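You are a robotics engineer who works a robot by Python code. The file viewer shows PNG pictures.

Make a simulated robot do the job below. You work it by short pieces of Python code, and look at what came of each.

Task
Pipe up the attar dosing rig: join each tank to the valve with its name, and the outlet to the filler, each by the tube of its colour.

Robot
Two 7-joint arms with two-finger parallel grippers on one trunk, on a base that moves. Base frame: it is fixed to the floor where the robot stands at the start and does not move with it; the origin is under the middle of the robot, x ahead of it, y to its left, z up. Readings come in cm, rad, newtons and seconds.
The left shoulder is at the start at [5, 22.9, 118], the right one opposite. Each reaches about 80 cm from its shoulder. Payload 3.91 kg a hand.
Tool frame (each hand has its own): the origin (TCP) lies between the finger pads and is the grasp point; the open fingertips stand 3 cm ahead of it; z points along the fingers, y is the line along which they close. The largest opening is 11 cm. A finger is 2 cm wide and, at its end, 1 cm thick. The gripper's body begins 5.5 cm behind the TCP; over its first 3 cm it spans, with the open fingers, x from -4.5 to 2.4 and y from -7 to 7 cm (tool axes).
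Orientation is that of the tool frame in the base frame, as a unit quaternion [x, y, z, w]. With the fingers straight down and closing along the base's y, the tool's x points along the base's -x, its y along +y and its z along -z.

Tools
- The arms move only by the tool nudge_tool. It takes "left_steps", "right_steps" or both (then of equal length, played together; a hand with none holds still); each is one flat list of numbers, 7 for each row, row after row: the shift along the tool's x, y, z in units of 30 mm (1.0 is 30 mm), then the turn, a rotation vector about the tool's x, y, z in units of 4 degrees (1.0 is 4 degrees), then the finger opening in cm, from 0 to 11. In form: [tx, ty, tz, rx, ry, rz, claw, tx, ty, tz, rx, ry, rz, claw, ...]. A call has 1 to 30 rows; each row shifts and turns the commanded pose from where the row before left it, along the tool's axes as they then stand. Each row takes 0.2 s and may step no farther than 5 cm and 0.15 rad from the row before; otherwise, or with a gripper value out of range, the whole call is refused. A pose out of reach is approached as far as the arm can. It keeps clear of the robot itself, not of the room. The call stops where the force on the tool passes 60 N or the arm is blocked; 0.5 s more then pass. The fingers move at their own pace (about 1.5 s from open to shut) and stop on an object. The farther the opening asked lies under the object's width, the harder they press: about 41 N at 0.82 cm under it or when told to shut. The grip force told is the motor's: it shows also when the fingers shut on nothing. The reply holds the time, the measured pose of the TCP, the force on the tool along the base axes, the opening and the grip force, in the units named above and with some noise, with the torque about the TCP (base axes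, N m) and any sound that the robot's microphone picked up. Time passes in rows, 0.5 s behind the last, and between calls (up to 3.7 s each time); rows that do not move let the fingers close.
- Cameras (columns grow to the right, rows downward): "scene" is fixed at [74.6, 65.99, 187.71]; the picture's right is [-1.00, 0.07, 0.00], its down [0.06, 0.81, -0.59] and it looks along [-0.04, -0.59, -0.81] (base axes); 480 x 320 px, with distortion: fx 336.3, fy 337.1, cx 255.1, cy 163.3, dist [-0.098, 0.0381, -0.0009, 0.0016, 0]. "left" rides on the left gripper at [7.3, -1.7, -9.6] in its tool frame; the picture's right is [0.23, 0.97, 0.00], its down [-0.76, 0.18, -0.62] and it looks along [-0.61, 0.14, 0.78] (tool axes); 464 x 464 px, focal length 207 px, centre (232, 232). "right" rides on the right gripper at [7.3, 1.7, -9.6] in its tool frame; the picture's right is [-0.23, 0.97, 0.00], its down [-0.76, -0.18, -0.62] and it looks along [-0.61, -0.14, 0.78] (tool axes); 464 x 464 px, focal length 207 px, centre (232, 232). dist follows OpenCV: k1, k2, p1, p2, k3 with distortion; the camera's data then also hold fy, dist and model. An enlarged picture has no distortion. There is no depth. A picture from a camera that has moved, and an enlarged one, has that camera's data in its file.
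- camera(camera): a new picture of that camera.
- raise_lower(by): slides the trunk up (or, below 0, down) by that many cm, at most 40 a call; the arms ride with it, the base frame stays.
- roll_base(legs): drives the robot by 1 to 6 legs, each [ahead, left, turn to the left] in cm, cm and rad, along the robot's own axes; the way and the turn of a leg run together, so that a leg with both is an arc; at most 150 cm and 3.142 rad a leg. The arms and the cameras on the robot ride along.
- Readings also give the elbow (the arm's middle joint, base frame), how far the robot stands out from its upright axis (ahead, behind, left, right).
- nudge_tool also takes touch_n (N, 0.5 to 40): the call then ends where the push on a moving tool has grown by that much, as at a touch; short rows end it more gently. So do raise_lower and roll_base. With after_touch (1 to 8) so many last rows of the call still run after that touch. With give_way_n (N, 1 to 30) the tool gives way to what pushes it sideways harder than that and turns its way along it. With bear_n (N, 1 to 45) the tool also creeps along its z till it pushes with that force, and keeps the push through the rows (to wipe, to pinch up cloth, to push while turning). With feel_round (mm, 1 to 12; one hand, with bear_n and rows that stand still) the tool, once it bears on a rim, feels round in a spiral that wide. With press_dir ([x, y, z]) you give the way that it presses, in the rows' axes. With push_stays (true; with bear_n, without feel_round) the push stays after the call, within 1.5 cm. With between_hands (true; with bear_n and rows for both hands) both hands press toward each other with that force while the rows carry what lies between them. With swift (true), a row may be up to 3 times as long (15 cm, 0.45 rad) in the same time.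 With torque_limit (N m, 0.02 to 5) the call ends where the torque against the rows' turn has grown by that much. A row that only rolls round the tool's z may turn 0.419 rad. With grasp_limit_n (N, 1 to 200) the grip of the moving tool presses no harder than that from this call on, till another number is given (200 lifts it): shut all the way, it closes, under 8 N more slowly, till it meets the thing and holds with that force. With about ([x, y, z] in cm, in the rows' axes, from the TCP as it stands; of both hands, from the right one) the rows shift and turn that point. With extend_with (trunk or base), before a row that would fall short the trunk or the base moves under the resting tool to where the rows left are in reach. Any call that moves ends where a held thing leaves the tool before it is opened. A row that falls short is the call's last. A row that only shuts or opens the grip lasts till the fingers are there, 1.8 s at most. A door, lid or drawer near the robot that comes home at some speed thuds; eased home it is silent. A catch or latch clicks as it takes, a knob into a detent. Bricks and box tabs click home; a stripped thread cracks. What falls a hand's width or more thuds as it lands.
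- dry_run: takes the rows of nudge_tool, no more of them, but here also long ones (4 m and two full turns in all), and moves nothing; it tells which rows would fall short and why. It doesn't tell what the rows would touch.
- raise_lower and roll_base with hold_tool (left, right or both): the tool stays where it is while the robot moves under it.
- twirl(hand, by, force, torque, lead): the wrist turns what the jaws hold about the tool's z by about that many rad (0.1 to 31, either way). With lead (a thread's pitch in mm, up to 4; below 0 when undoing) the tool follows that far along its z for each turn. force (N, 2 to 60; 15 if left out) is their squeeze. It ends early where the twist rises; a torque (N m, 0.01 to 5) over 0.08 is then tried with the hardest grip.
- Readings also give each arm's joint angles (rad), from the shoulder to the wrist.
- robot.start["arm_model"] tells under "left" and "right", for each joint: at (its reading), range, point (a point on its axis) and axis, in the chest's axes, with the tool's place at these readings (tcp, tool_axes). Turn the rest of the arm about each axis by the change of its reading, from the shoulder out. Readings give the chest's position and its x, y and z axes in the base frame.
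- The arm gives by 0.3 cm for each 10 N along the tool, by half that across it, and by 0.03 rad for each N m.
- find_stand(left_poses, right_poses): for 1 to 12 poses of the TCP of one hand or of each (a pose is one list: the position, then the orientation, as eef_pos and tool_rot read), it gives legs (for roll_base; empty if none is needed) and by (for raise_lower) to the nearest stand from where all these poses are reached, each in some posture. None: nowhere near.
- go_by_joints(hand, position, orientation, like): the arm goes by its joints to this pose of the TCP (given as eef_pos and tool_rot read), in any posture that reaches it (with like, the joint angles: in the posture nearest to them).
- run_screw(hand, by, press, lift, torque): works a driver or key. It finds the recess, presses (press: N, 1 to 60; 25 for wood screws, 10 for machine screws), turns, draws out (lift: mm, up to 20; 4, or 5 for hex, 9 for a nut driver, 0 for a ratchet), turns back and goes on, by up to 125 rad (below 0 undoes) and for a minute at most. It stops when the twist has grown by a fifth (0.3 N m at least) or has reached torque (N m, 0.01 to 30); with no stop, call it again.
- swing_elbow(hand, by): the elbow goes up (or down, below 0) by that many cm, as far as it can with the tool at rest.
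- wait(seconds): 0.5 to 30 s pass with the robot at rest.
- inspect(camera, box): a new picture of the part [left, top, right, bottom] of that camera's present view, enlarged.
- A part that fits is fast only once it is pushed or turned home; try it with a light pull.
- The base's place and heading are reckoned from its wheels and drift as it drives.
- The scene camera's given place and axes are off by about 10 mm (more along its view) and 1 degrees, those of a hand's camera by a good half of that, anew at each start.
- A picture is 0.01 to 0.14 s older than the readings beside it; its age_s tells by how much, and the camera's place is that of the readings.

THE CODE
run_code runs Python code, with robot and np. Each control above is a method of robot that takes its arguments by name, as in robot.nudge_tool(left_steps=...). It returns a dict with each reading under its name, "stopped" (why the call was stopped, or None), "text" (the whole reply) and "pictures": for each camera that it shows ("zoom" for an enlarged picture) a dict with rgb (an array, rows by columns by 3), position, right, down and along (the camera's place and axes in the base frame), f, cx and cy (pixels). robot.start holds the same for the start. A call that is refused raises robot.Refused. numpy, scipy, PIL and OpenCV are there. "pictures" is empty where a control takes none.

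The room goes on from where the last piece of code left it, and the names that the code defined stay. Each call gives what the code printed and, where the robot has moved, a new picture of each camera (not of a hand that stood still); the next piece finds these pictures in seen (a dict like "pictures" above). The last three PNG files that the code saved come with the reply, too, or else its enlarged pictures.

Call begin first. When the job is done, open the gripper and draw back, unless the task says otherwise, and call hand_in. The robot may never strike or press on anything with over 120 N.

Request:
begin()

```text
The code runs in /workdir/runs/start0.
clock: 0.0
left_eef_pos: [27.14, 9.74, 132.47]
left_tool_rot: [-0.001, 1.0, -0.001, 0.001]
left_force: [-0.2, 1.0, -0.7]
left_wrist_torque: [-0.02, -0.02, 0.02]
left_gripper_width: 11.01
left_finger_force: 0.1
left_joint angles: [2.423, 0.529, -1.403, 1.747, -0.681, 1.941, -1.676]
left_elbow: [22.91, 36.87, 138.94]
right_eef_pos: [27.26, -9.53, 132.14]
right_tool_rot: [0.0, 1.0, 0.001, 0.001]
right_force: [0.4, -1.1, -0.3]
right_wrist_torque: [0.0, 0.0, -0.03]
right_gripper_width: 11.0
right_finger_force: 0.0
right_joint angles: [2.288, 0.499, -1.241, 1.756, -0.74, 2.011, -1.574]
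right_elbow: [25.54, -36.07, 136.9]
trunk travel left (down, up): [-40.0, 10.3]
robot x, y, heading: [0.02, -0.03, -0.002]
stands out: [32.8, 29.5, 43.0, 42.6]
chest position: [0.2, 0.06, 117.9]
chest axes: [[1.0, 0.0, 0.0], [0.0, 1.0, 0.0], [0.0, 0.0, 1.0]]
at 0 s; pictures: scene, right, left
```

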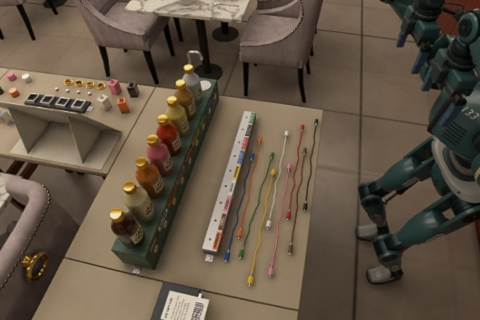

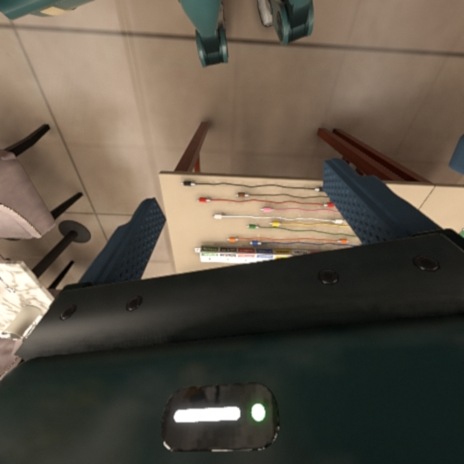

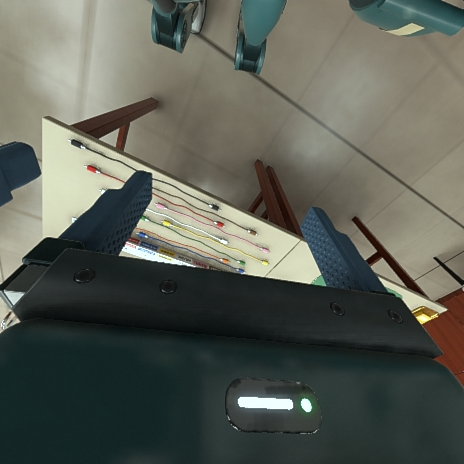

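```python
print(robot.start.keys())
print(robot.start['arm_model'])
for k,v in robot.start['pictures'].items():
    print(k,{a:b for a,b in v.items() if a!='rgb'})
from PIL import Image
r=robot.inspect(camera='scene',box=[90,40,330,320])
print(r['text'])
r=robot.inspect(camera='scene',box=[190,100,330,200])
r=robot.inspect(camera='scene',box=[190,190,330,290])
```

```text
dict_keys(['stopped', 'text', 'clock', 'left_eef_pos', 'left_tool_rot', 'left_force', 'left_wrist_torque', 'left_gripper_width', 'left_finger_force', 'left_joint angles', 'left_elbow', 'right_eef_pos', 'right_tool_rot', 'right_force', 'right_wrist_torque', 'right_gripper_width', 'right_finger_force', 'right_joint angles', 'right_elbow', 'trunk travel left (down, up)', 'robot x, y, heading', 'stands out', 'chest position', 'chest axes', 'pictures', 'arm_model'])
{'left': {'at': [2.42287, 0.52831, -1.40237, 1.74638, -0.6805, 1.94081, -1.67552], 'range': [[-1.15192, 2.96706], [-0.40143, 2.56563], [-2.56563, 2.56563], [0.03491, 2.51327], [-2.86234, 2.86234], [-2.00713, 2.00713], [-3.00197, 3.00197]], 'point': [[5.0, 16.46, 0.0], [5.0, 22.9, 0.0], [10.29, 27.59, 6.05], [23.03, 36.82, 21.12], [25.17, 28.63, 26.06], [27.18, 9.73, 33.47], [27.18, 9.72, 27.97]], 'axis': [[0.0, -1.0, 0.0], [-0.7527, 0.0, 0.6584], [-0.5686, -0.5041, -0.65], [0.7976, -0.1447, -0.5855], [-0.0986, 0.9264, -0.3633], [0.9943, 0.1062, 0.0008], [-0.001, 0.0018, 1.0]], 'slides': [False, False, False, False, False, False, False], 'tcp': [27.2, 9.69, 14.47], 'tool_axes': [[-1.0, -0.0016, -0.001], [-0.0016, 1.0, -0.0018], [0.001, -0.0018, -1.0]]}, 'right': {'at': [2.289, 0.49882, -1.24128, 1.75493, -0.74037, 2.00992, -1.57499], 'range': [[-1.15192, 2.96706], [-0.40143, 2.56563], [-2.56563, 2.56563], [0.03491, 2.51327], [-2.86234, 2.86234],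 [-2.00713, 2.00713], [-3.00197, 3.00197]], 'point': [[5.0, -16.46, 0.0], [5.0, -22.9, 0.0], [11.15, -27.35, 5.37], [25.76, -36.07, 19.0], [27.15, -28.02, 24.43], [27.24, -9.57, 33.13], [27.24, -9.56, 27.63]], 'axis': [[0.0, -1.0, 0.0], [0.658, 0.0, -0.753], [0.6613, -0.4783, 0.5779], [-0.7392, -0.2842, 0.6106], [0.0045, 0.9045, 0.4265], [-1.0, 0.0047, 0.0006], [-0.0006, 0.0015, -1.0]], 'slides': [False, False, False, False, False, False, False], 'tcp': [27.23, -9.54, 14.13], 'tool_axes': [[-1.0, 0.0006, 0.0006], [0.0006, 1.0, 0.0015], [-0.0006, 0.0015, -1.0]]}}
scene {'position': array([ 74.6 ,  65.99, 187.71]), 'right': array([-0.9973,  0.0728,  0.    ]), 'down': array([ 0.0589,  0.8065, -0.5882]), 'along': array([-0.0428, -0.5867, -0.8087]), 'f': 336.3, 'cx': 255.1, 'cy': 163.3, 'fy': 337.1, 'dist': array([-0.098 ,  0.0381, -0.0009,  0.0016,  0.    ]), 'model': 'radial', 'age_s': 0.062}
right {'position': array([ 19.89,  -7.97, 141.83]), 'right': array([ 2.283e-01,  9.736e-01, -8.000e-04]), 'down': array([ 0.7627, -0.1783,  0.6218]), 'along': array([ 0.6052, -0.1425, -0.7832]), 'f': 206.8, 'cx': 232.0, 'cy': 232.0, 'age_s': 0.027}
left {'position': array([ 20.03,   7.96, 141.98]), 'right': array([-0.2274,  0.9738, -0.0028]), 'down': array([0.7613, 0.1796, 0.623 ]), 'along': array([ 0.6073,  0.1396, -0.7822]), 'f': 206.8, 'cx': 232.0, 'cy': 232.0, 'age_s': 0.026}
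1.10 times; it has an f, cx and cy of its own
at 0 s; pictures: 002_zoom.png, 003_zoom.png, 004_zoom.png
```

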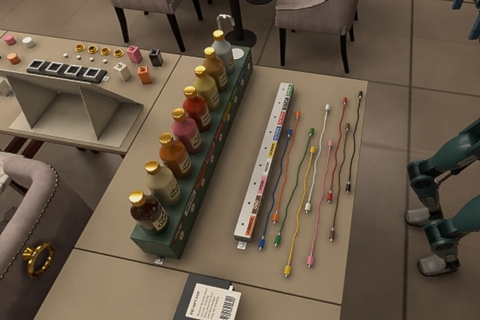

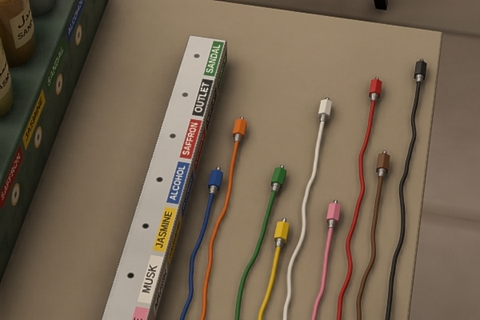

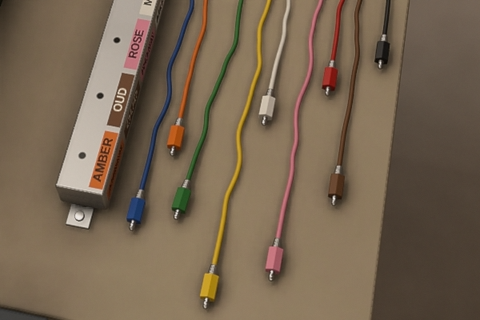

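```python
r=robot.inspect(camera='scene',box=[150,40,240,130])
r=robot.inspect(camera='scene',box=[120,110,220,210])
r=robot.inspect(camera='scene',box=[100,190,200,290])
```

```text
at 0 s; pictures: 005_zoom.png, 006_zoom.png, 007_zoom.png
```

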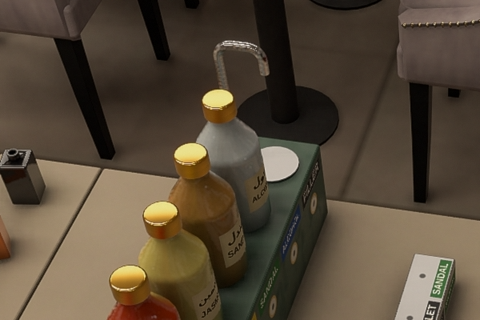

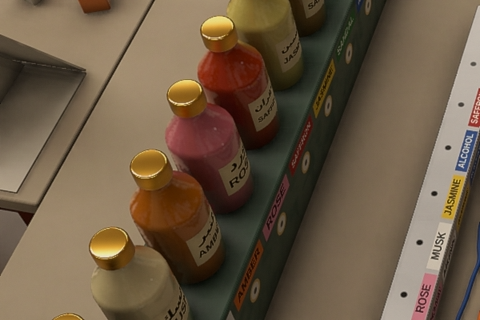

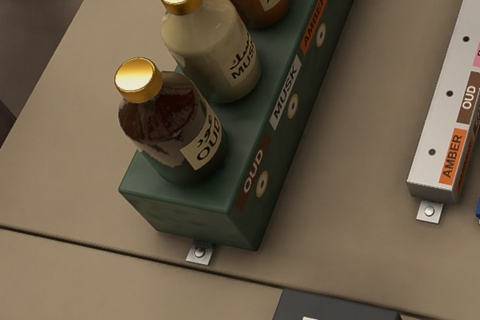

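```python
r=robot.inspect(camera='scene',box=[140,270,230,320])
r=robot.inspect(camera='right',box=[160,160,360,280])
r=robot.inspect(camera='scene',box=[300,0,480,300])
```

```text
at 0 s; pictures: 008_zoom.png, 009_zoom.png, 010_zoom.png
```

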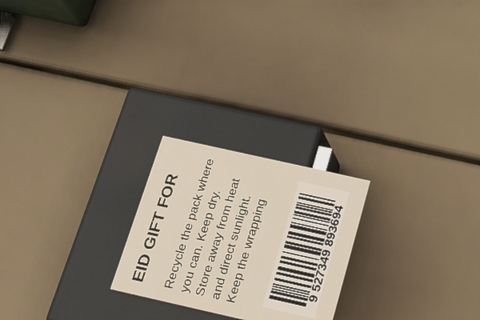

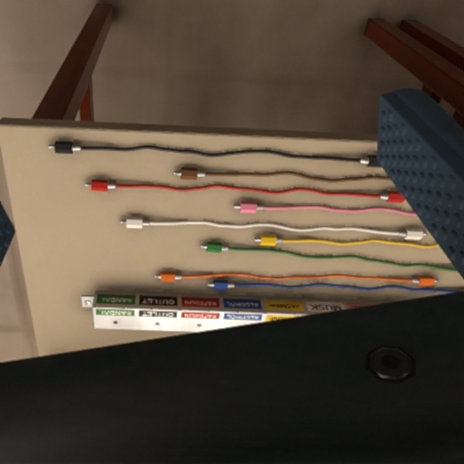

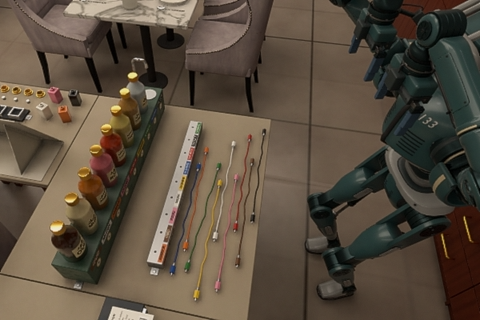

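```python
import numpy as np, cv2
from scipy.spatial.transform import Rotation as R
from PIL import Image, ImageDraw
np.set_printoptions(precision=3,suppress=True,linewidth=160)
def ray(p,u,v):
    if 'dist' in p and p.get('dist') is not None:
        K=np.array([[p['f'],0,p['cx']],[0,p.get('fy',p['f']),p['cy']],[0,0,1]])
        x,y=cv2.undistortPoints(np.array([[[u,v]]],float),K,np.array(p['dist'],float))[0,0]
    else:
        x=(u-p['cx'])/p['f']; y=(v-p['cy'])/p.get('fy',p['f'])
    d=x*np.array(p['right'])+y*np.array(p['down'])+np.array(p['along'])
    return np.array(p['position'],float),d/np.linalg.norm(d)
def proj(p,X):
    d=np.array(X,float)-p['position']
    x,y,z=d@p['right'],d@p['down'],d@p['along']
    x/=z;y/=z
    if p.get('dist') is not None:
        k1,k2,p1,p2,k3=p['dist'];r2=x*x+y*y;k=1+k1*r2+k2*r2*r2+k3*r2**3
        x,y=x*k+2*p1*x*y+p2*(r2+2*x*x),y*k+p1*(r2+2*y*y)+2*p2*x*y
    return np.array([p['cx']+p['f']*x,p['cy']+p.get('fy',p['f'])*y])
def tri(obs):
    A=np.zeros((3,3));b=np.zeros(3);rs=[]
    for p,u,v in obs:
        o,d=ray(p,u,v);M=np.eye(3)-np.outer(d,d);A+=M;b+=M@o;rs.append((o,M))
    X=np.linalg.solve(A,b)
    return X,[round(float(np.linalg.norm(M@(X-o))),2) for o,M in rs]
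def onz(p,u,v,z):
    o,d=ray(p,u,v);return o+d*(z-o[2])/d[2]
zr=robot.inspect(camera='right',box=[160,160,360,280])['pictures']['zoom']
z1=robot.inspect(camera='scene',box=[190,100,330,200])['pictures']['zoom']
z2=robot.inspect(camera='scene',box=[190,190,330,290])['pictures']['zoom']
print({a:b for a,b in zr.items() if a!='rgb'})
print({a:b for a,b in z1.items() if a!='rgb'})
for n,a,b in [('black',(64,147),(421,68)),('red',(99,185),(375,86)),('white',(134,222),(325,107)),('orange',(169,277),(239,127)),('green',(213,247),(278,175)),('hole1',(116,323),(197,56))]:
    print(n,tri([(zr,*a),(z1,*b)]))
```

```text
{'position': array([ 19.89,  -7.97, 141.83]), 'right': array([ 0.228,  0.974, -0.001]), 'down': array([ 0.763, -0.178,  0.622]), 'along': array([ 0.605, -0.142, -0.783]), 'f': 479.7, 'cx': 167.0, 'cy': 259.8, 'age_s': 0.027}
{'position': array([ 74.6 ,  65.99, 187.71]), 'right': array([-0.997,  0.073,  0.   ]), 'down': array([ 0.059,  0.806, -0.588]), 'along': array([-0.043, -0.587, -0.809]), 'f': 1072.0, 'cx': 224.4, 'cy': 202.5, 'age_s': 0.062}
black (array([ 42.445, -26.553,  86.618]), [0.22, 0.22])
red (array([ 48.722, -24.123,  86.328]), [0.26, 0.26])
white (array([ 55.486, -21.227,  86.19 ]), [0.24, 0.24])
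orange (array([ 66.476, -18.765,  86.156]), [0.25, 0.25])
green (array([ 62.431, -11.206,  85.976]), [0.19, 0.19])
hole1 (array([ 71.123, -28.303,  89.25 ]), [0.14, 0.14])
at 0 s; pictures: 011_zoom.png, 012_zoom.png, 013_zoom.png
```

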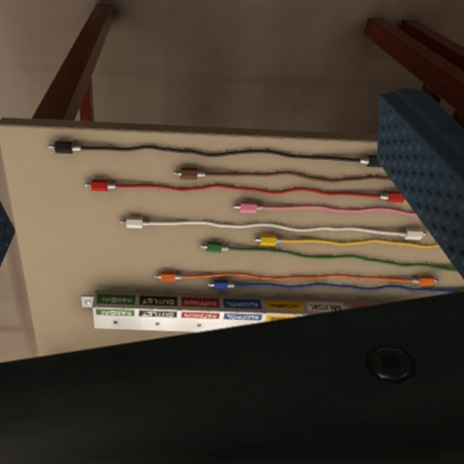

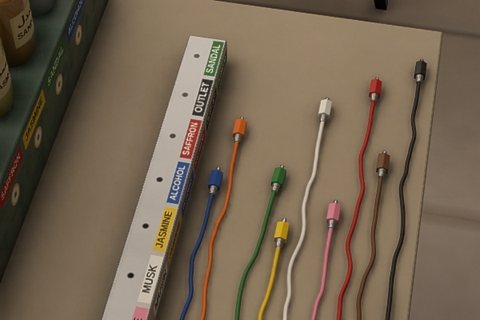

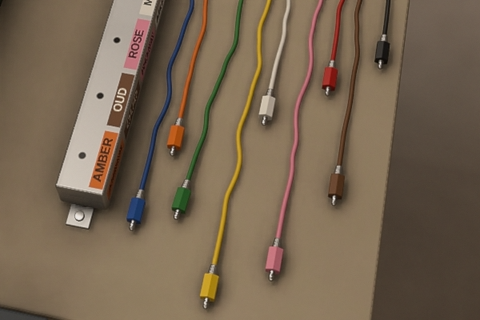

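```python
S=robot.start['pictures']['scene']
for n,a in [('black',(421,68)),('red',(375,86)),('white',(325,107)),('orange',(239,127)),('green',(278,175)),('blue',(215,177)),('brown',(383,160)),('pink',(333,210)),('yellow',(281,229))]:
    print(n,onz(z1,*a,86.2))
for n,a in [('black',(382,51)),('red',(330,77)),('white',(267,106)),('orange',(176,136)),('green',(181,198)),('blue',(135,209)),('brown',(337,185)),('pink',(273,258)),('yellow',(209,286))]:
    print(n,onz(z2,*a,86.2))
for a in [(197,56),(185,95),(172,136),(160,179),(146,226),(131,276)]: print(onz(z1,*a,89.25))
for a in [(117,40),(100,96),(82,155)]: print(onz(z2,*a,89.25))
print('table corners',onz(S,323,110,85.5),onz(S,298,319,85.5),onz(S,155,87,85.5),onz(S,64,258,85.5))
z3=robot.inspect(camera='scene',box=[100,190,200,290])['pictures']['zoom']
z4=robot.inspect(camera='scene',box=[150,40,240,130])['pictures']['zoom']
print('rack bottom',onz(z3,258,251,85.5),onz(z3,158,232,85.5),onz(z4,327,205,85.5))
for z in (92,94,96,98): print(z,onz(z3,236,213,z),onz(z3,118,191,z),onz(z4,319,144,z))
print(robot.dry_run(left_steps=[0,0,0,0,0,0,11]))
```

```text
black [ 42.404 -27.182  86.2  ]
red [ 48.798 -24.527  86.2  ]
white [ 55.59  -21.483  86.2  ]
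orange [ 66.592 -19.014  86.2  ]
green [ 62.554 -11.235  86.2  ]
blue [ 70.071 -11.483  86.2  ]
brown [ 49.696 -12.581  86.2  ]
pink [56.689 -5.655 86.2  ]
yellow [63.009 -3.421 86.2  ]
black [53.438 11.674 86.2  ]
red [59.505 14.394 86.2  ]
white [66.571 17.288 86.2  ]
orange [76.286 19.981 86.2  ]
green [76.092 26.653 86.2  ]
blue [80.693 27.449 86.2  ]
brown [60.392 26.443 86.2  ]
pink [67.538 33.282 86.2  ]
yellow [73.861 35.486 86.2  ]
[ 71.172 -28.477  89.25 ]
[ 73.017 -22.034  89.25 ]
[ 74.893 -15.649  89.25 ]
[76.557 -9.327 89.25 ]
[78.366 -2.84  89.25 ]
[80.182  3.629 89.25 ]
[81.997  9.939 89.25 ]
[83.825 16.382 89.25 ]
[85.628 22.707 89.25 ]
table corners [ 38.23  -34.057  85.5  ] [60.994 47.528 85.5  ] [111.757 -54.412  85.5  ] [133.397  24.932  85.5  ]
rack bottom [103.179  30.299  85.5  ] [113.375  27.642  85.5  ] [ 82.421 -45.283  85.5  ]
92 [103.824  28.768  92.   ] [115.391  25.753  92.   ] [ 82.809 -49.237  92.   ]
94 [103.214  29.546  94.   ] [114.539  26.594  94.   ] [ 82.637 -46.829  94.   ]
96 [102.603  30.323  96.   ] [113.687  27.434  96.   ] [ 82.466 -44.421  96.   ]
98 [101.992  31.101  98.   ] [112.834  28.275  98.   ] [ 82.294 -42.013  98.   ]
{'stopped': None, 'text': 'every row is in reach', 'every row is in reach': '', 'pictures': {}}
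at 0 s; pictures: scene, 014_zoom.png, 015_zoom.png
```

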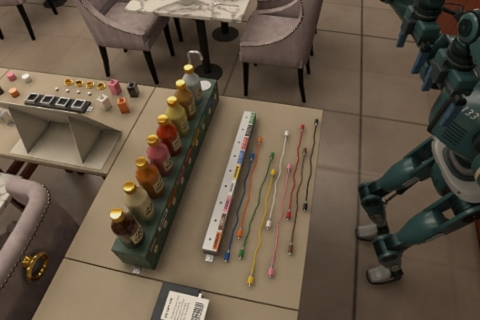

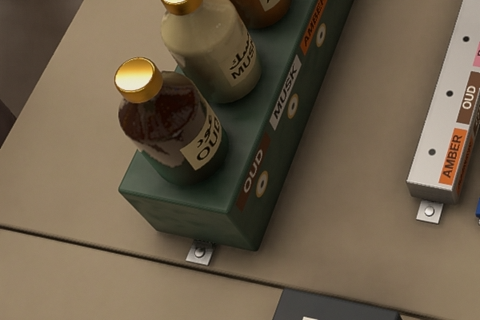

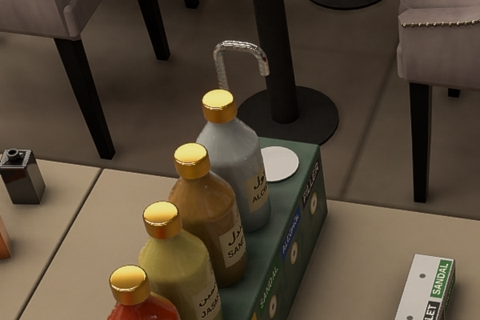

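```python
import time,datetime
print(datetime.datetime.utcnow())
L=[robot.wait(seconds=0.5) for i in range(6)]
for k in ['left_eef_pos','right_eef_pos','left_tool_rot','robot x, y, heading','left_force']:
    a=np.array([l[k] for l in L]);print(k,a.mean(0),a.std(0))
print(L[-1]['text'])
r=robot.roll_base(legs=[[8,0,0],[0,0,-0.274],[0,15.5,0]])
print(r['text'])
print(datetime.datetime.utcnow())
```

```text
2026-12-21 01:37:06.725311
left_eef_pos [ 27.14   9.74 132.47] [0. 0. 0.]
right_eef_pos [ 27.26  -9.53 132.14] [0. 0. 0.]
left_tool_rot [-0.001  1.    -0.001  0.001] [0. 0. 0. 0.]
robot x, y, heading [ 0.02  -0.03  -0.002] [0. 0. 0.]
left_force [ 0.017 -0.1    0.083] [0.248 0.216 0.527]
clock: 3.1
left_eef_pos: [27.14, 9.74, 132.47]
left_tool_rot: [-0.001, 1.0, -0.001, 0.001]
left_force: [0.4, 0.0, 0.0]
left_mean force: [0.07, -0.02, -0.25]
left_wrist_torque: [-0.02, -0.01, 0.0]
left_gripper_width: 11.01
left_finger_force: 0.0
left_joint angles: [2.423, 0.529, -1.403, 1.747, -0.681, 1.941, -1.676]
left_elbow: [22.91, 36.87, 138.94]
right_eef_pos: [27.26, -9.53, 132.14]
right_tool_rot: [0.0, 1.0, 0.001, 0.001]
right_force: [-0.1, -0.1, 0.0]
right_mean force: [0.22, -0.18, 0.05]
right_wrist_torque: [-0.02, 0.01, -0.02]
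right_gripper_width: 11.0
right_finger_force: 0.2
right_joint angles: [2.288, 0.499, -1.241, 1.756, -0.74, 2.011, -1.574]
right_elbow: [25.54, -36.07, 136.9]
trunk travel left (down, up): [-40.0, 10.3]
robot x, y, heading: [0.02, -0.03, -0.002]
stands out: [32.8, 29.5, 43.0, 42.6]
chest position: [0.2, 0.06, 117.9]
chest axes: [[1.0, 0.0, 0.0], [0.0, 1.0, 0.0], [0.0, 0.0, 1.0]]
clock: 6.8
left_eef_pos: [41.01, 17.14, 132.49]
left_tool_rot: [0.136, 0.991, -0.002, 0.001]
left_force: [0.2, -1.0, 1.1]
left_wrist_torque: [0.01, 0.0, -0.02]
left_gripper_width: 11.01
left_finger_force: 0.1
left_joint angles: [2.423, 0.529, -1.403, 1.747, -0.681, 1.941, -1.676]
left_elbow: [44.37, 44.65, 139.15]
right_eef_pos: [36.03, -1.63, 132.19]
right_tool_rot: [0.138, 0.99, 0.001, 0.001]
right_force: [0.1, -0.5, -0.1]
right_wrist_torque: [-0.03, 0.02, 0.0]
right_gripper_width: 11.0
right_finger_force: 0.1
right_joint angles: [2.29, 0.499, -1.241, 1.754, -0.74, 2.011, -1.574]
right_elbow: [27.36, -26.58, 136.86]
trunk travel left (down, up): [-40.0, 10.3]
robot x, y, heading: [12.47, 14.96, -0.272]
stands out: [32.8, 29.5, 43.0, 42.7]
chest position: [12.28, 15.12, 118.02]
chest axes: [[0.9625, -0.2712, 0.0], [0.2712, 0.9625, 0.0007], [-0.0002, -0.0007, 1.0]]
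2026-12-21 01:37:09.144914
at 7 s; pictures: scene, right, left
```

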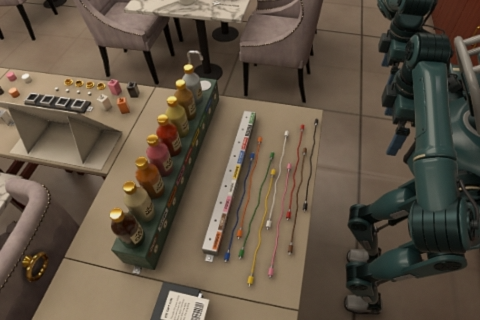

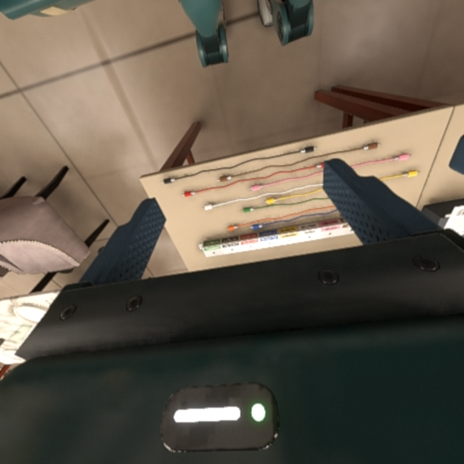

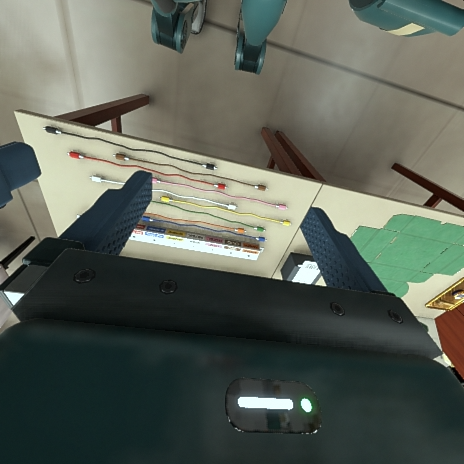

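```python
TH=-0.274
U=np.array([np.cos(TH),np.sin(TH),0]);W=np.array([-np.sin(TH),np.cos(TH),0]);Z=np.array([0,0,1.])
T=np.array([U,W,Z])  # base->table
def tb(X): return T@np.array(X,float)
def bt(x): return T.T@np.array(x,float)
print(tb(tri([(seen['right'],212,62),(seen['left'],170,47)])[0]),tri([(seen['right'],212,62),(seen['left'],170,47)])[1])
print(tb(tri([(seen['right'],296,38),(seen['left'],249,68)])[0]))
r=robot.inspect(camera='scene',box=[280,100,480,320])
```

```text
[26.055  3.964 48.817] [1.38, 1.38]
[26.011 31.29  53.483]
at 7 s; pictures: 026_zoom.png
```

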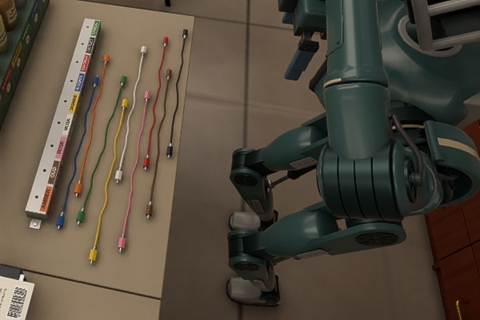

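```python
from scipy.spatial.transform import Slerp
ST={'r':None}
GR={'left':11.0,'right':11.0}
def upd(r):
    if r is not None and 'left_eef_pos' in r: ST['r']=r
    return r
def pose(h,r=None):
    r=r or ST['r']
    return tb(r[h+'_eef_pos']), T@R.from_quat(r[h+'_tool_rot']).as_matrix()
def ori(z,x):
    z=np.array(z,float);z/=np.linalg.norm(z);x=np.array(x,float);x=x-z*(x@z);x/=np.linalg.norm(x)
    return np.array([x,np.cross(z,x),z]).T
def mkrows(p0,R0,p1,R1,g,step=3.0,rstep=0.12,n=None):
    p0=np.array(p0,float);p1=np.array(p1,float)
    rv=R.from_matrix(R0.T@R1).as_rotvec()
    if n is None: n=max(1,int(np.ceil(max(np.linalg.norm(p1-p0)/step,np.linalg.norm(rv)/rstep))))
    rows=[];Rc=R0.copy()
    for i in range(n):
        d=Rc.T@(p1-p0)/n
        rows.append(list(d/3.0)+list(np.degrees(rv/n)/4)+[g])
        Rc=Rc@R.from_rotvec(rv/n).as_matrix()
    return rows
def flat(rows): return [float(x) for r in rows for x in r]
def brief(h,r=None):
    r=r or ST['r'];p,Rm=pose(h,r)
    print(h,'p',p.round(2),'z',Rm[:,2].round(3),'x',Rm[:,0].round(3),'F',tb(r[h+'_force']).round(1),'w',r[h+'_gripper_width'],'g',r[h+'_finger_force'],'q',np.round(r[h+'_joint angles'],2),'el',tb(r[h+'_elbow']).round(0),'stop',r['stopped'])
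def extra(r):
    ls=[l for l in r['text'].split('\n') if not any(l.startswith(k) for k in ('left_','right_','clock','trunk travel','robot x','stands out','chest '))]
    if ls: print('  >>',' | '.join(ls))
def path(h,wps,g=None,step=3.0,rstep=0.12,dry=False,**kw):
    if g is None: g=GR[h]
    p,Rm=pose(h);rows=[]
    for p1,R1 in wps:
        if R1 is None: R1=Rm
        if p1 is None: p1=p
        rows+=mkrows(p,Rm,p1,R1,g,step,rstep);p,Rm=np.array(p1,float),R1
    if dry:
        return robot.dry_run(**{h+'_steps':flat(rows[:30])})['text']
    GR[h]=g
    for i in range(0,len(rows),30):
        r=upd(robot.nudge_tool(**{h+'_steps':flat(rows[i:i+30])},**kw));extra(r)
        if r['stopped']: break
    return r
def err(h,p1,R1):
    p,Rm=pose(h);return np.array(p1)-p,R.from_matrix(R1@Rm.T).as_rotvec()
def move(h,p1,R1=None,g=None,fix=True,**kw):
    if R1 is None: R1=pose(h)[1]
    r=path(h,[(p1,R1)],g,**kw)
    if fix and not r['stopped']:
        e,er=err(h,p1,R1)
        if 0.06<np.linalg.norm(e)<1.0 or 0.006<np.linalg.norm(er)<0.05:
            r=path(h,[(p1,R1)],g)
    return r
def dry(h,wps):
    p,Rm=pose(h);rows=[]
    for p1,R1 in wps:
        rows+=mkrows(p,Rm,p1,R1,GR[h],8,0.3);p,Rm=np.array(p1,float),R1
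    return robot.dry_run(**{h+'_steps':flat(rows)})['text']
def grip(h,g,**kw):
    GR[h]=g
    r=upd(robot.nudge_tool(**{h+'_steps':[0,0,0,0,0,0,g]},**kw));extra(r);return r
r=upd(robot.roll_base(legs=[[16,0,0]]));extra(r)
print(r['robot x, y, heading'],tb(r['chest position']))
brief('left');brief('right')
s=np.sqrt(.5)
Rv=ori([s,0,-s],[-s,0,-s])
Rr=ori([s,0,-s],[s,0,s])
print(dry('left',[([68,35,112],Rv)]))
print(dry('right',[([68,0,112],Rv)]))
```

```text
[27.77, 10.71, -0.267] [ 23.808  17.889 118.07 ]
left p [ 51.12  27.66 132.51] z [ 0.003 -0.004 -1.   ] x [-1.    -0.003 -0.003] F [-0.   0.1  0. ] w 11.01 g 0.1 q [ 2.42  0.53 -1.4   1.75 -0.68  1.94 -1.68] el [ 47.  55. 139.] stop None
right p [ 51.15   8.39 132.13] z [-0.     0.002 -1.   ] x [-1.    -0.003  0.   ] F [ 0.2 -0.6  0.4] w 11.0 g 0.0 q [ 2.29  0.5  -1.24  1.76 -0.74  2.01 -1.57] el [ 50. -18. 137.] stop None
every row is in reach
every row is in reach
at 9 s; pictures: scene, right, left
```

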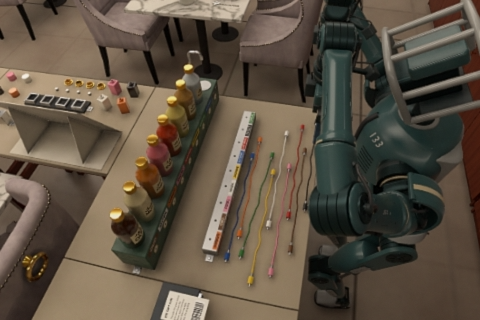

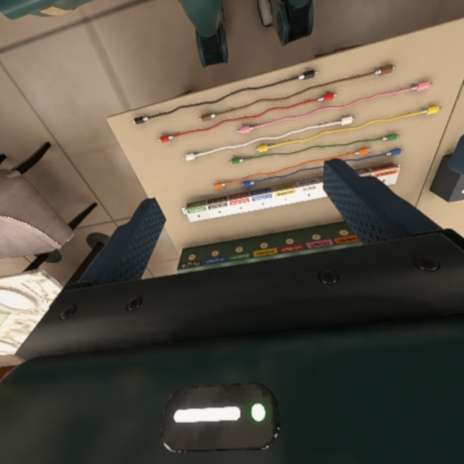

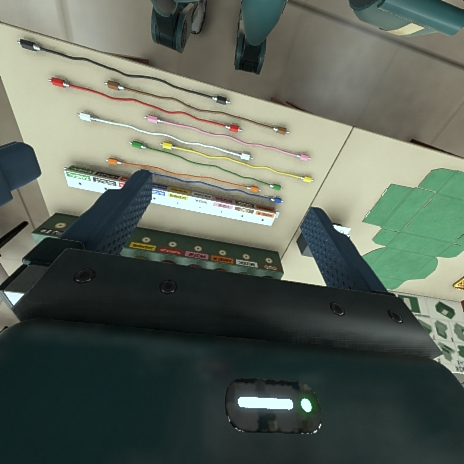

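```python
def tilt(a,yaw=0,up=False):
    a=np.radians(a);y=np.radians(yaw);f=np.array([np.cos(y),np.sin(y),0])
    z=np.sin(a)*f-np.cos(a)*Z; x=-np.cos(a)*f-np.sin(a)*Z
    return ori(z,-x if up else x)
move('left',[70,38,110],tilt(25));brief('left')
move('right',[70,-2,110],tilt(25));brief('right')
```

```text
>> left joints allow a turn about the tool's z of: [1.047, -4.887]
  >> left joints allow a turn about the tool's z of: [0.873, -4.887]
left p [ 70.33  38.14 109.85] z [ 0.421 -0.005 -0.907] x [-0.907 -0.002 -0.421] F [-0.1 -0.3  0.1] w 11.01 g 0.1 q [ 2.02  0.92 -1.78  2.07 -1.66  1.39 -1.98] el [ 47.  64. 126.] stop None
  >> right joints allow a turn about the tool's z of: [4.887, -1.047]
  >> right joints allow a turn about the tool's z of: [4.887, -1.047]
right p [ 70.21  -2.08 109.84] z [ 0.422  0.001 -0.907] x [-0.907 -0.    -0.422] F [-0.5  0.4  0.3] w 11.0 g 0.0 q [ 1.96  0.92 -1.72  2.08 -1.68  1.42 -1.98] el [ 48. -29. 126.] stop None
at 15 s; pictures: scene, right, left
```

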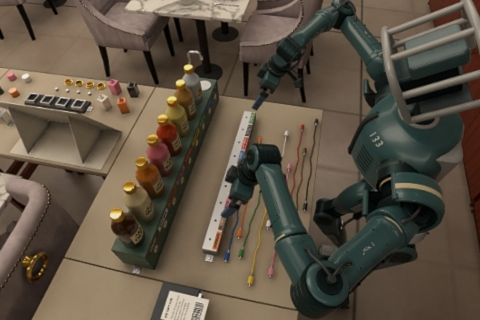

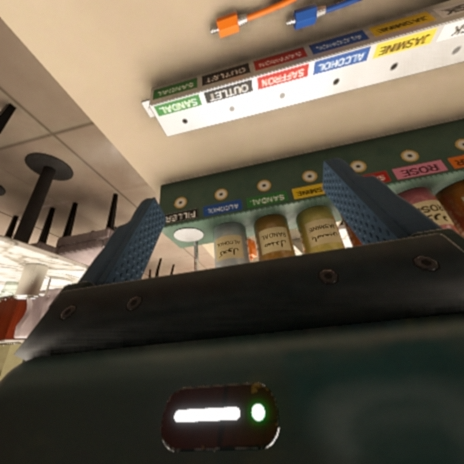

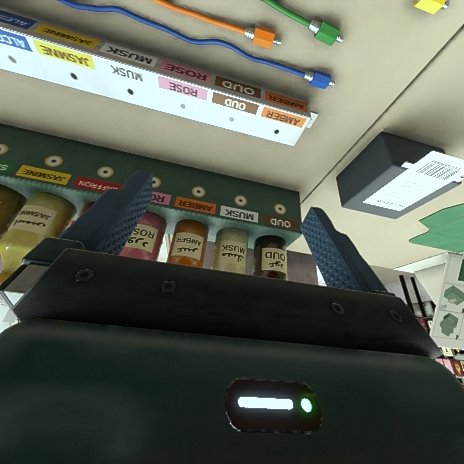

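```python
upd(robot.wait(seconds=0.5));brief('left');brief('right');print(tb(ST['r']['chest position']),ST['r']['chest axes'])
def zoom(c,box): return robot.inspect(camera=c,box=[int(b) for b in box])['pictures']['zoom']
a=zoom('left',[270,10,360,100]);b=zoom('left',[160,80,320,240]);c=zoom('right',[150,150,310,310])
```

```text
left p [ 70.23  38.1  109.7 ] z [ 0.422 -0.    -0.907] x [-0.907 -0.003 -0.422] F [-0.4 -0.2  0.3] w 11.01 g 0.0 q [ 2.01  0.92 -1.78  2.07 -1.67  1.38 -1.98] el [ 48.  65. 126.] stop None
right p [ 70.21  -2.07 109.83] z [ 0.422  0.001 -0.907] x [-0.907 -0.    -0.422] F [ 0.5 -0.4  0.2] w 11.0 g 0.1 q [ 1.96  0.92 -1.72  2.08 -1.68  1.42 -1.98] el [ 48. -29. 126.] stop None
[ 23.964  17.85  118.19 ] [[0.9631, -0.2692, 0.0], [0.2692, 0.9631, 0.0], [0.0, 0.0, 1.0]]
at 16 s; pictures: scene, 037_zoom.png, 038_zoom.png, 039_zoom.png
```

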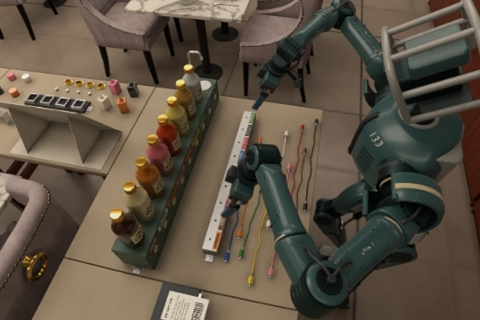

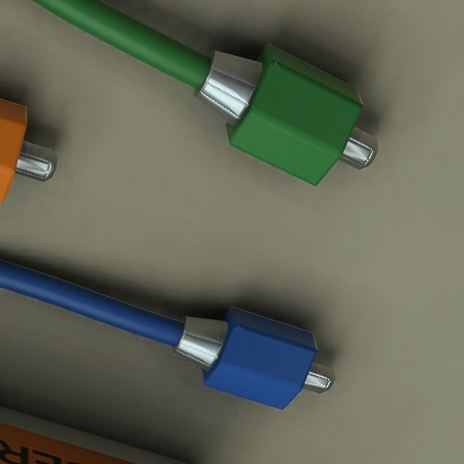

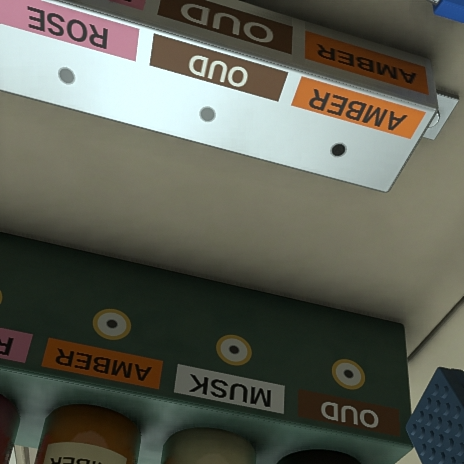

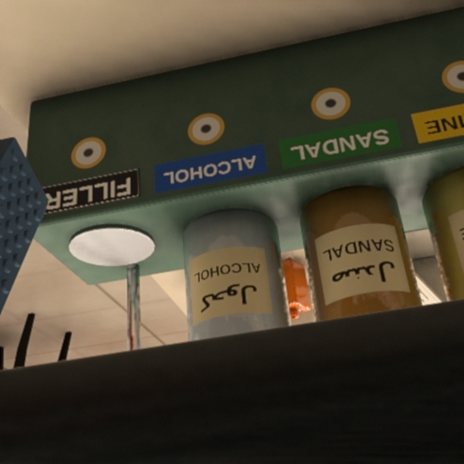

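```python
def cam(c): return robot.camera(camera=c)['pictures'][c]
pl=cam('left');pr=cam('right')
print(tb(tri([(pl,73,76),(pr,394,65)])[0]),tb(tri([(pl,12,59),(pr,336,81)])[0]),tb(tri([(pl,130,92),(pr,456,49)])[0]))
print(tb(tri([(pl,55,161),(pr,310,175)])[0]),tb(tri([(pl,105,173),(pr,358,166)])[0]),tb(tri([(pl,153,183),(pr,410,156)])[0]))
def onplane(p,u,v,ax,val):
    o,d=ray(p,u,v);o=tb(o);d=tb(d);return o+d*(val-o[ax])/d[ax]
for uv in [(277,131),(232,119),(183,106),(130,92),(73,76),(12,59)]: print(onplane(pl,*uv,2,89))
for uv in [(456,49),(394,65),(336,81),(283,95),(233,109),(185,121)]: print(onplane(pr,*uv,2,89))
for uv in [(280,209),(241,200),(198,191),(153,183),(105,173),(55,161)]: print(onplane(pl,*uv,0,91))
for uv in [(410,156),(358,166),(310,175),(264,185),(221,194),(180,202)]: print(onplane(pr,*uv,0,91))
```

```text
[76.796 18.193 89.479] [76.83  11.72  89.418] [76.858 24.671 89.501]
[91.3   10.014 91.349] [91.281 18.123 91.627] [91.194 26.322 91.768]
[77.93  44.165 89.   ]
[77.94  37.649 89.   ]
[77.958 31.006 89.   ]
[77.985 24.296 89.   ]
[77.892 17.624 89.   ]
[77.815 11.031 89.   ]
[76.415 24.785 89.   ]
[76.351 18.265 89.   ]
[76.411 11.751 89.   ]
[76.392  5.33  89.   ]
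[76.476 -1.172 89.   ]
[76.369 -7.807 89.   ]
[91.    50.343 92.471]
[91.    42.537 92.302]
[91.    34.422 92.328]
[91.    26.516 92.654]
[91.    18.545 92.679]
[91.    10.618 92.39 ]
[91.    26.443 91.158]
[91.    18.176 90.977]
[91.    10.026 90.746]
[91.     1.622 90.826]
[91.    -6.701 90.823]
[ 91.    -15.118  90.679]
at 16 s; pictures: none, as the robot has not moved
```

```python
VN=['SANDAL','OUTLET','SAFFRON','ALCOHOL','JASMINE','MUSK','ROSE','OUD','AMBER']
RN=['FILLER','ALCOHOL','SANDAL','JASMINE','SAFFRON','ROSE','AMBER','MUSK','OUD']
H0={}
for i,n in enumerate(VN): H0['V'+n]=np.array([76.8,-7.8+6.5*i,89.45])
for i,n in enumerate(RN): H0['R'+n]=np.array([91.25,-14.7+8.2*i,91.6])
def tcam(p):
    "picture -> table-frame pinhole"
    q=dict(p)
    for k in ('position','right','down','along'): q[k]=tb(p[k])
    return q
def projN(q,X):
    d=np.asarray(X,float)-q['position'];z=d@q['along']
    return np.stack([q['cx']+q['f']*(d@q['right'])/z,q['cy']+q['f']*(d@q['down'])/z],-1)
def rect(q,C,e1,e2,half,res):
    n=int(2*half*res)+1;g=np.linspace(-half,half,n)
    X=C+g[None,:,None]*e1+g[:,None,None]*e2
    uv=projN(q,X).astype(np.float32)
    return cv2.remap(q['rgb'],uv[...,0],uv[...,1],cv2.INTER_LINEAR,borderValue=0),g
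def holeaxes(name):
    return (np.array([0,-1.,0]),np.array([-1.,0,0])) if name[0]=='V' else (np.array([0,-1.,0]),np.array([0,0,-1.]))
def findhole(q,name,C,half=2.0,res=40):
    e1,e2=holeaxes(name)
    im,g=rect(q,C,e1,e2,half,res)
    gr=im.astype(np.float32).mean(2)
    ro=0.62;k=int(ro*res);yy,xx=np.mgrid[-k:k+1,-k:k+1];rr=np.hypot(xx,yy)/res
    t=np.clip((rr-0.29)/0.06+0.5,0,1).astype(np.float32);m=(rr<=ro).astype(np.float32)
    c=cv2.matchTemplate(gr,t,cv2.TM_CCOEFF_NORMED,mask=m);c[~np.isfinite(c)]=0;c[c>1.001]=0
    j,i=np.unravel_index(c.argmax(),c.shape);sc=c[j,i]
    di=dj=0
    if 0<i<c.shape[1]-1 and 0<j<c.shape[0]-1:
        di=0.5*(c[j,i-1]-c[j,i+1])/(c[j,i-1]-2*sc+c[j,i+1]);dj=0.5*(c[j-1,i]-c[j+1,i])/(c[j-1,i]-2*sc+c[j+1,i])
    X=C+(g[0]+(i+di+k)/res)*e1+(g[0]+(j+dj+k)/res)*e2
    im=im.copy();cv2.circle(im,(int(i+k),int(j+k)),2,(255,0,0),-1)
    return X,float(sc),im
def tile(ims,nc,name,sz=None):
    if sz: ims=[cv2.resize(i,sz) for i in ims]
    h=max(i.shape[0] for i in ims);w=max(i.shape[1] for i in ims);nr=(len(ims)+nc-1)//nc
    M=np.zeros((nr*h,nc*w,3),np.uint8)
    for k,i in enumerate(ims): M[k//nc*h:k//nc*h+i.shape[0],k%nc*w:k%nc*w+i.shape[1]]=i
    Image.fromarray(M).save(name)
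def zoomat(c,uv,size):
    x=int(np.clip(uv[0]-size/2,0,464-size));y=int(np.clip(uv[1]-size/2,0,464-size))
    return zoom(c,[x,y,x+size,y+size])
OBS=[];VIEW=[0]
def survey(h,H=H0,half=2.0):
    q0=tcam(cam(h));ims=[];VIEW[0]+=1
    for n,C in H.items():
        if (C-q0['position'])@q0['along']<3: continue
        uv=projN(q0,C)
        if not(8<uv[0]<456 and 8<uv[1]<260): continue
        q=tcam(zoomat(h,uv,78))
        X,sc,im=findhole(q,n,C,half)
        cv2.putText(im,n[:5]+' %.2f'%sc,(2,14),0,0.45,(255,0,255),1);ims.append(im)
        if sc>0.8:
            uv=projN(q,X);xy=np.array([(uv[0]-q['cx'])/q['f'],(uv[1]-q['cy'])/q['f']])
            OBS.append(dict(h=h,view=VIEW[0],n=n,xy=xy,sc=sc,pos=q['position'],Rc=np.array([q['right'],q['down'],q['along']]).T,tool=pose(h)))
    return ims
t=time.time()
tile(survey('left')+survey('right'),7,'a.png');print(time.time()-t,len(OBS))
```

```text
11.028852701187134 23
at 16 s; pictures: a.png
```

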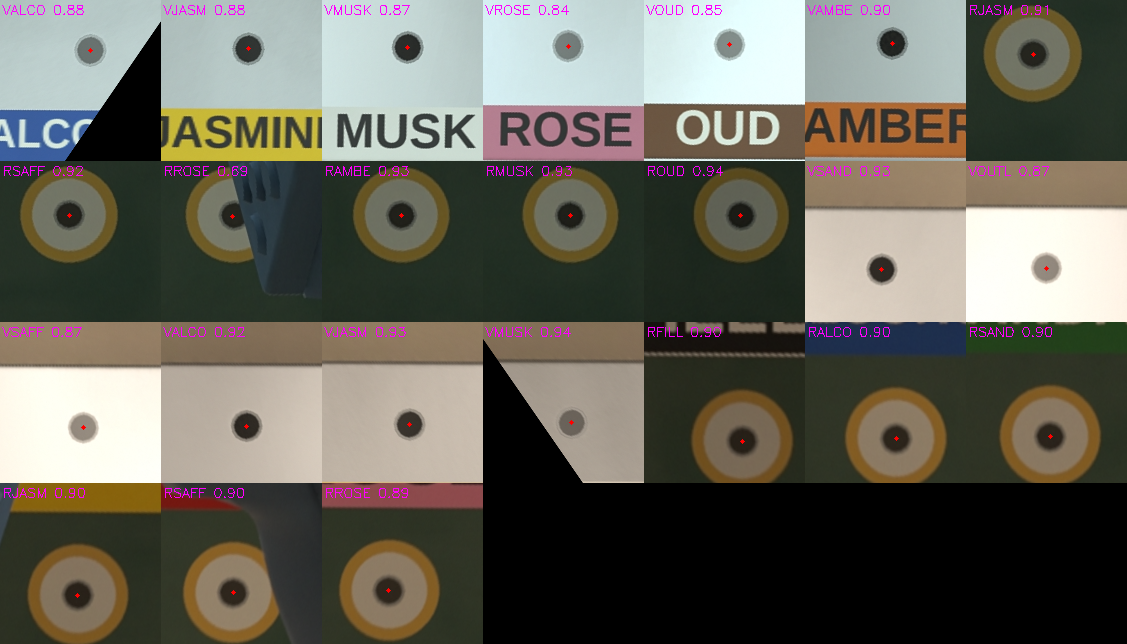

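```python
def extra(r):
    ls=[l for l in r['text'].split('\n') if not any(l.startswith(k) for k in ('left_','right_','clock','trunk travel','robot x','stands out','chest ','left joints allow','right joints allow'))]
    if ls: print('  >>',' | '.join(ls))
def rollz(Rm,deg): return Rm@R.from_rotvec([0,0,np.radians(deg)]).as_matrix()
move('right',[62,-18,112],tilt(25))
ims=[]
for p,Rm in [([77,36,101],tilt(10)),([70,22,102],tilt(30,-15)),([72,40,103],tilt(0,35)),([76,30,105],rollz(tilt(20),-80))]:
    d=dry('left',[(p,Rm)])
    if 'every row' not in d: print(d);continue
    move('left',p,Rm);brief('left');ims+=survey('left')
tile(ims,12,'a.png',(100,100));print(len(OBS))
```

```text
left p [ 77.16  36.18 100.94] z [ 0.175 -0.    -0.985] x [-0.985  0.004 -0.175] F [ 0.4 -0.2 -0.2] w 11.01 g 0.0 q [ 1.78  0.67 -1.82  1.61 -1.55  1.34 -2.21] el [ 54.  58. 123.] stop None
left p [ 69.95  22.01 101.91] z [ 0.48  -0.134 -0.867] x [-0.838  0.223 -0.498] F [-0.1  0.1  0.1] w 11.01 g 0.0 q [ 1.82  0.49 -1.82  2.02 -1.95  1.21 -1.77] el [ 57.  54. 124.] stop None
left p [ 72.1   39.79 102.8 ] z [ 0.002  0.005 -1.   ] x [-0.821 -0.571 -0.005] F [-0.5 -0.5  0.4] w 11.01 g 0.0 q [ 1.82  0.79 -1.79  1.69 -1.41  1.51 -1.66] el [ 51.  62. 123.] stop None
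left p [ 75.87  29.95 105.14] z [ 0.343  0.003 -0.939] x [-0.163 -0.985 -0.063] F [-0.6 -0.6  0.6] w 11.01 g 0.0 q [ 1.87  0.58 -1.79  1.75 -1.66  1.33 -0.56] el [ 55.  56. 125.] stop None
58
at 28 s; pictures: scene, right, left, a.png
```

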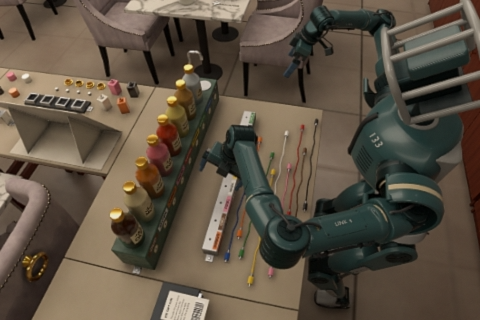

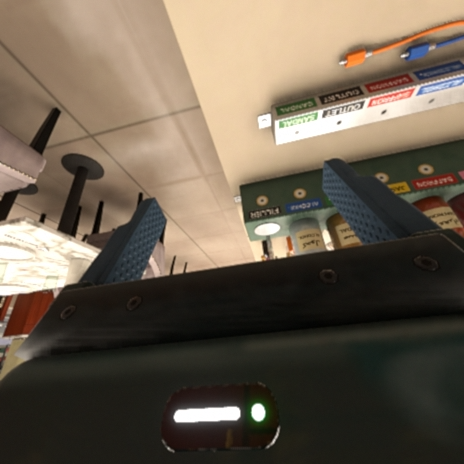

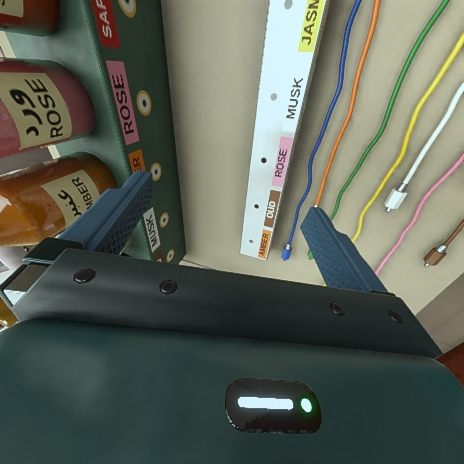

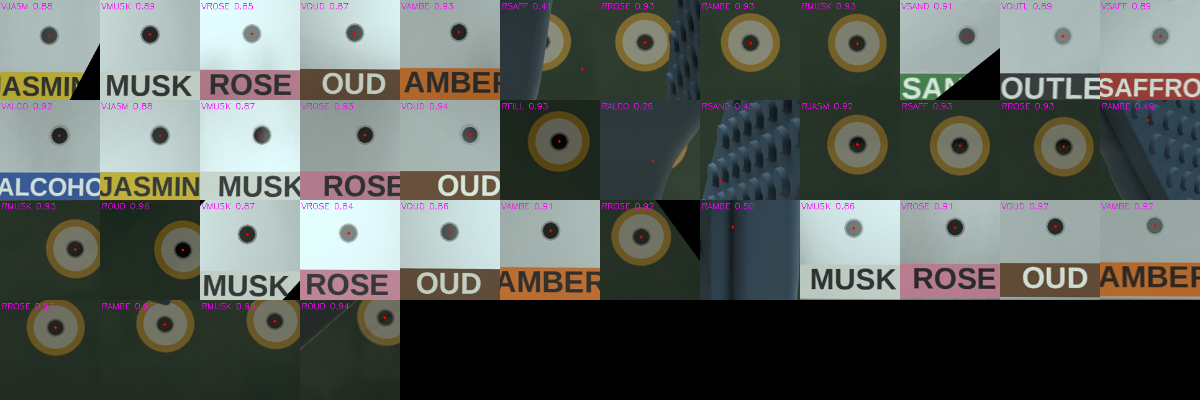

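```python
ims=[]
for p,Rm in [([74,30,105],tilt(50,0,True)),([82,40,99],tilt(50,0,True)),([78,24,99],tilt(65,0,True))]:
    d=dry('left',[(p,Rm)])
    if 'every row' not in d: print(d);continue
    move('left',p,Rm,fix=False);brief('left');ims+=survey('left')
tile(ims,12,'a.png',(100,100));print(len(OBS))
```

```text
left p [ 74.02  29.91 104.96] z [ 0.767 -0.004 -0.642] x [0.642 0.002 0.767] F [-0.2  0.2 -0.3] w 11.01 g 0.1 q [ 1.66  0.7  -1.69  2.16 -2.43  1.42  1.56] el [ 54.  60. 120.] stop None
left p [82.01 39.94 98.91] z [ 0.766  0.005 -0.643] x [0.643 0.002 0.766] F [0.3 0.5 0.3] w 11.01 g 0.1 q [ 1.53  0.89 -1.74  1.88 -2.52  1.02  1.34] el [ 50.  64. 117.] stop None
left p [77.83 24.16 99.13] z [ 0.907  0.003 -0.421] x [ 0.421 -0.001  0.907] F [0.6 0.5 0.4] w 11.01 g 0.0 q [ 1.6   0.42 -1.98  1.95 -2.87  1.4   1.9 ] el [ 58.  52. 118.] stop None
79
at 34 s; pictures: scene, left, a.png
```

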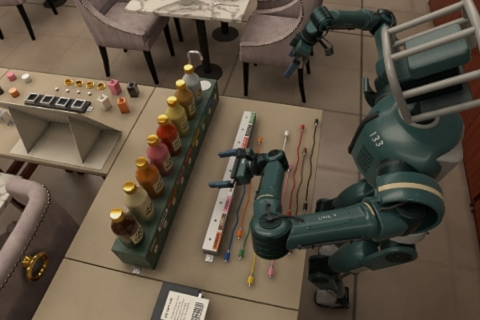

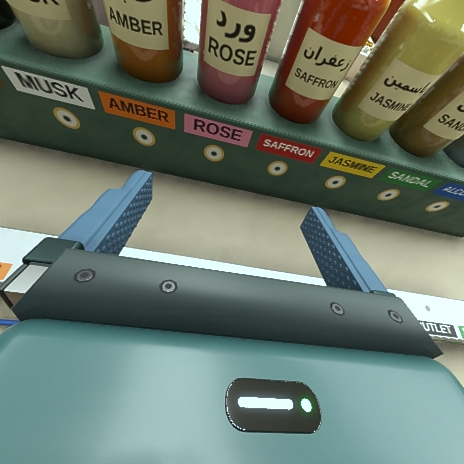

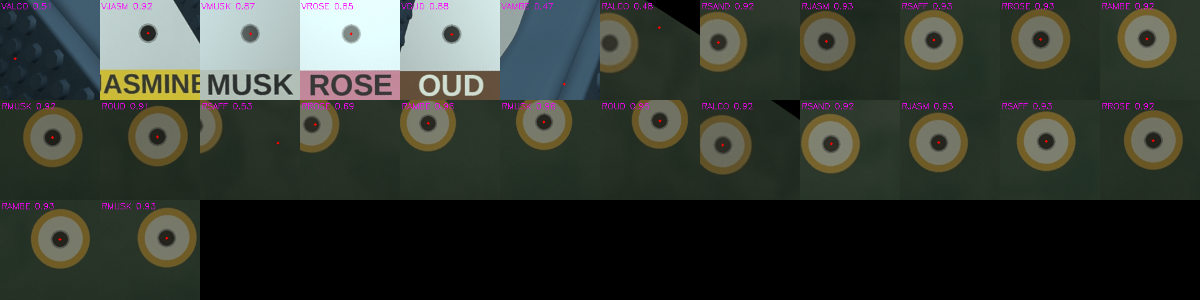

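```python
path('left',[([70,40,110],tilt(40,0,True)),([64,50,112],rollz(tilt(20),-90))]);brief('left')
ims=[]
for p,Rm in [([77,0,101],tilt(10)),([70,14,102],tilt(30,15)),([72,-4,103],tilt(0,-35)),([76,6,105],rollz(tilt(20),80)),([74,6,105],tilt(50,0,True)),([82,-4,99],tilt(50,0,True)),([79,10,99],tilt(60,0,True))]:
    d=dry('right',[(p,Rm)])
    if 'every row' not in d: print(d);continue
    move('right',p,Rm,fix=False);brief('right');ims+=survey('right')
tile(ims,12,'a.png',(100,100));print(len(OBS))
```

```text
left p [ 64.35  50.13 111.98] z [ 0.338 -0.003 -0.941] x [-0.01 -1.   -0.  ] F [-0.3 -0.4 -0.4] w 11.01 g 0.0 q [ 2.16  1.33 -1.8   2.14 -1.52  1.55 -0.78] el [ 37.  70. 123.] stop None
right p [ 76.93  -0.05 100.88] z [ 0.173 -0.001 -0.985] x [-0.985  0.008 -0.173] F [ 0.4  0.2 -0.3] w 11.0 g 0.0 q [ 1.76  0.67 -1.79  1.62 -1.56  1.36 -2.19] el [ 54. -23. 122.] stop None
right p [ 69.93  13.9  102.2 ] z [ 0.485  0.128 -0.865] x [-0.834 -0.228 -0.502] F [ 0.4  0.5 -0.1] w 11.0 g 0.0 q [ 1.79  0.49 -1.79  2.02 -1.97  1.24 -1.77] el [ 57. -18. 124.] stop None
right p [ 72.01  -3.88 102.83] z [-0.007  0.007 -1.   ] x [-0.822  0.569  0.01 ] F [ 0.5 -0.3  0. ] w 11.0 g 0.1 q [ 1.79  0.8  -1.75  1.7  -1.41  1.53 -1.66] el [ 51. -26. 123.] stop None
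right p [ 76.01   6.01 104.91] z [ 0.345 -0.006 -0.938] x [-0.158  0.985 -0.065] F [-0.1 -0.5 -0.6] w 11.0 g 0.1 q [ 1.85  0.58 -1.78  1.75 -1.68  1.35 -0.55] el [ 55. -20. 125.] stop None
right p [ 74.17   6.01 105.16] z [ 0.765  0.004 -0.644] x [0.644 0.    0.765] F [-0.2 -0.7  0. ] w 11.0 g 0.0 q [ 1.6   0.71 -1.64  2.15 -2.45  1.44  1.53] el [ 54. -23. 119.] stop None
right p [81.86 -4.01 99.02] z [ 0.767 -0.005 -0.642] x [0.642 0.004 0.767] F [-0.3  0.6  0.5] w 11.0 g 0.1 q [ 1.51  0.9  -1.71  1.89 -2.52  1.04  1.31] el [ 50. -28. 116.] stop None
right p [78.81  9.9  99.07] z [ 0.866 -0.001 -0.501] x [ 0.501 -0.003  0.866] F [-0.2  1.1 -0.5] w 11.0 g 0.1 q [ 1.41  0.54 -1.7   1.94 -2.84  1.37  1.63] el [ 56. -19. 114.] stop None
124
at 53 s; pictures: scene, right, left, a.png
```

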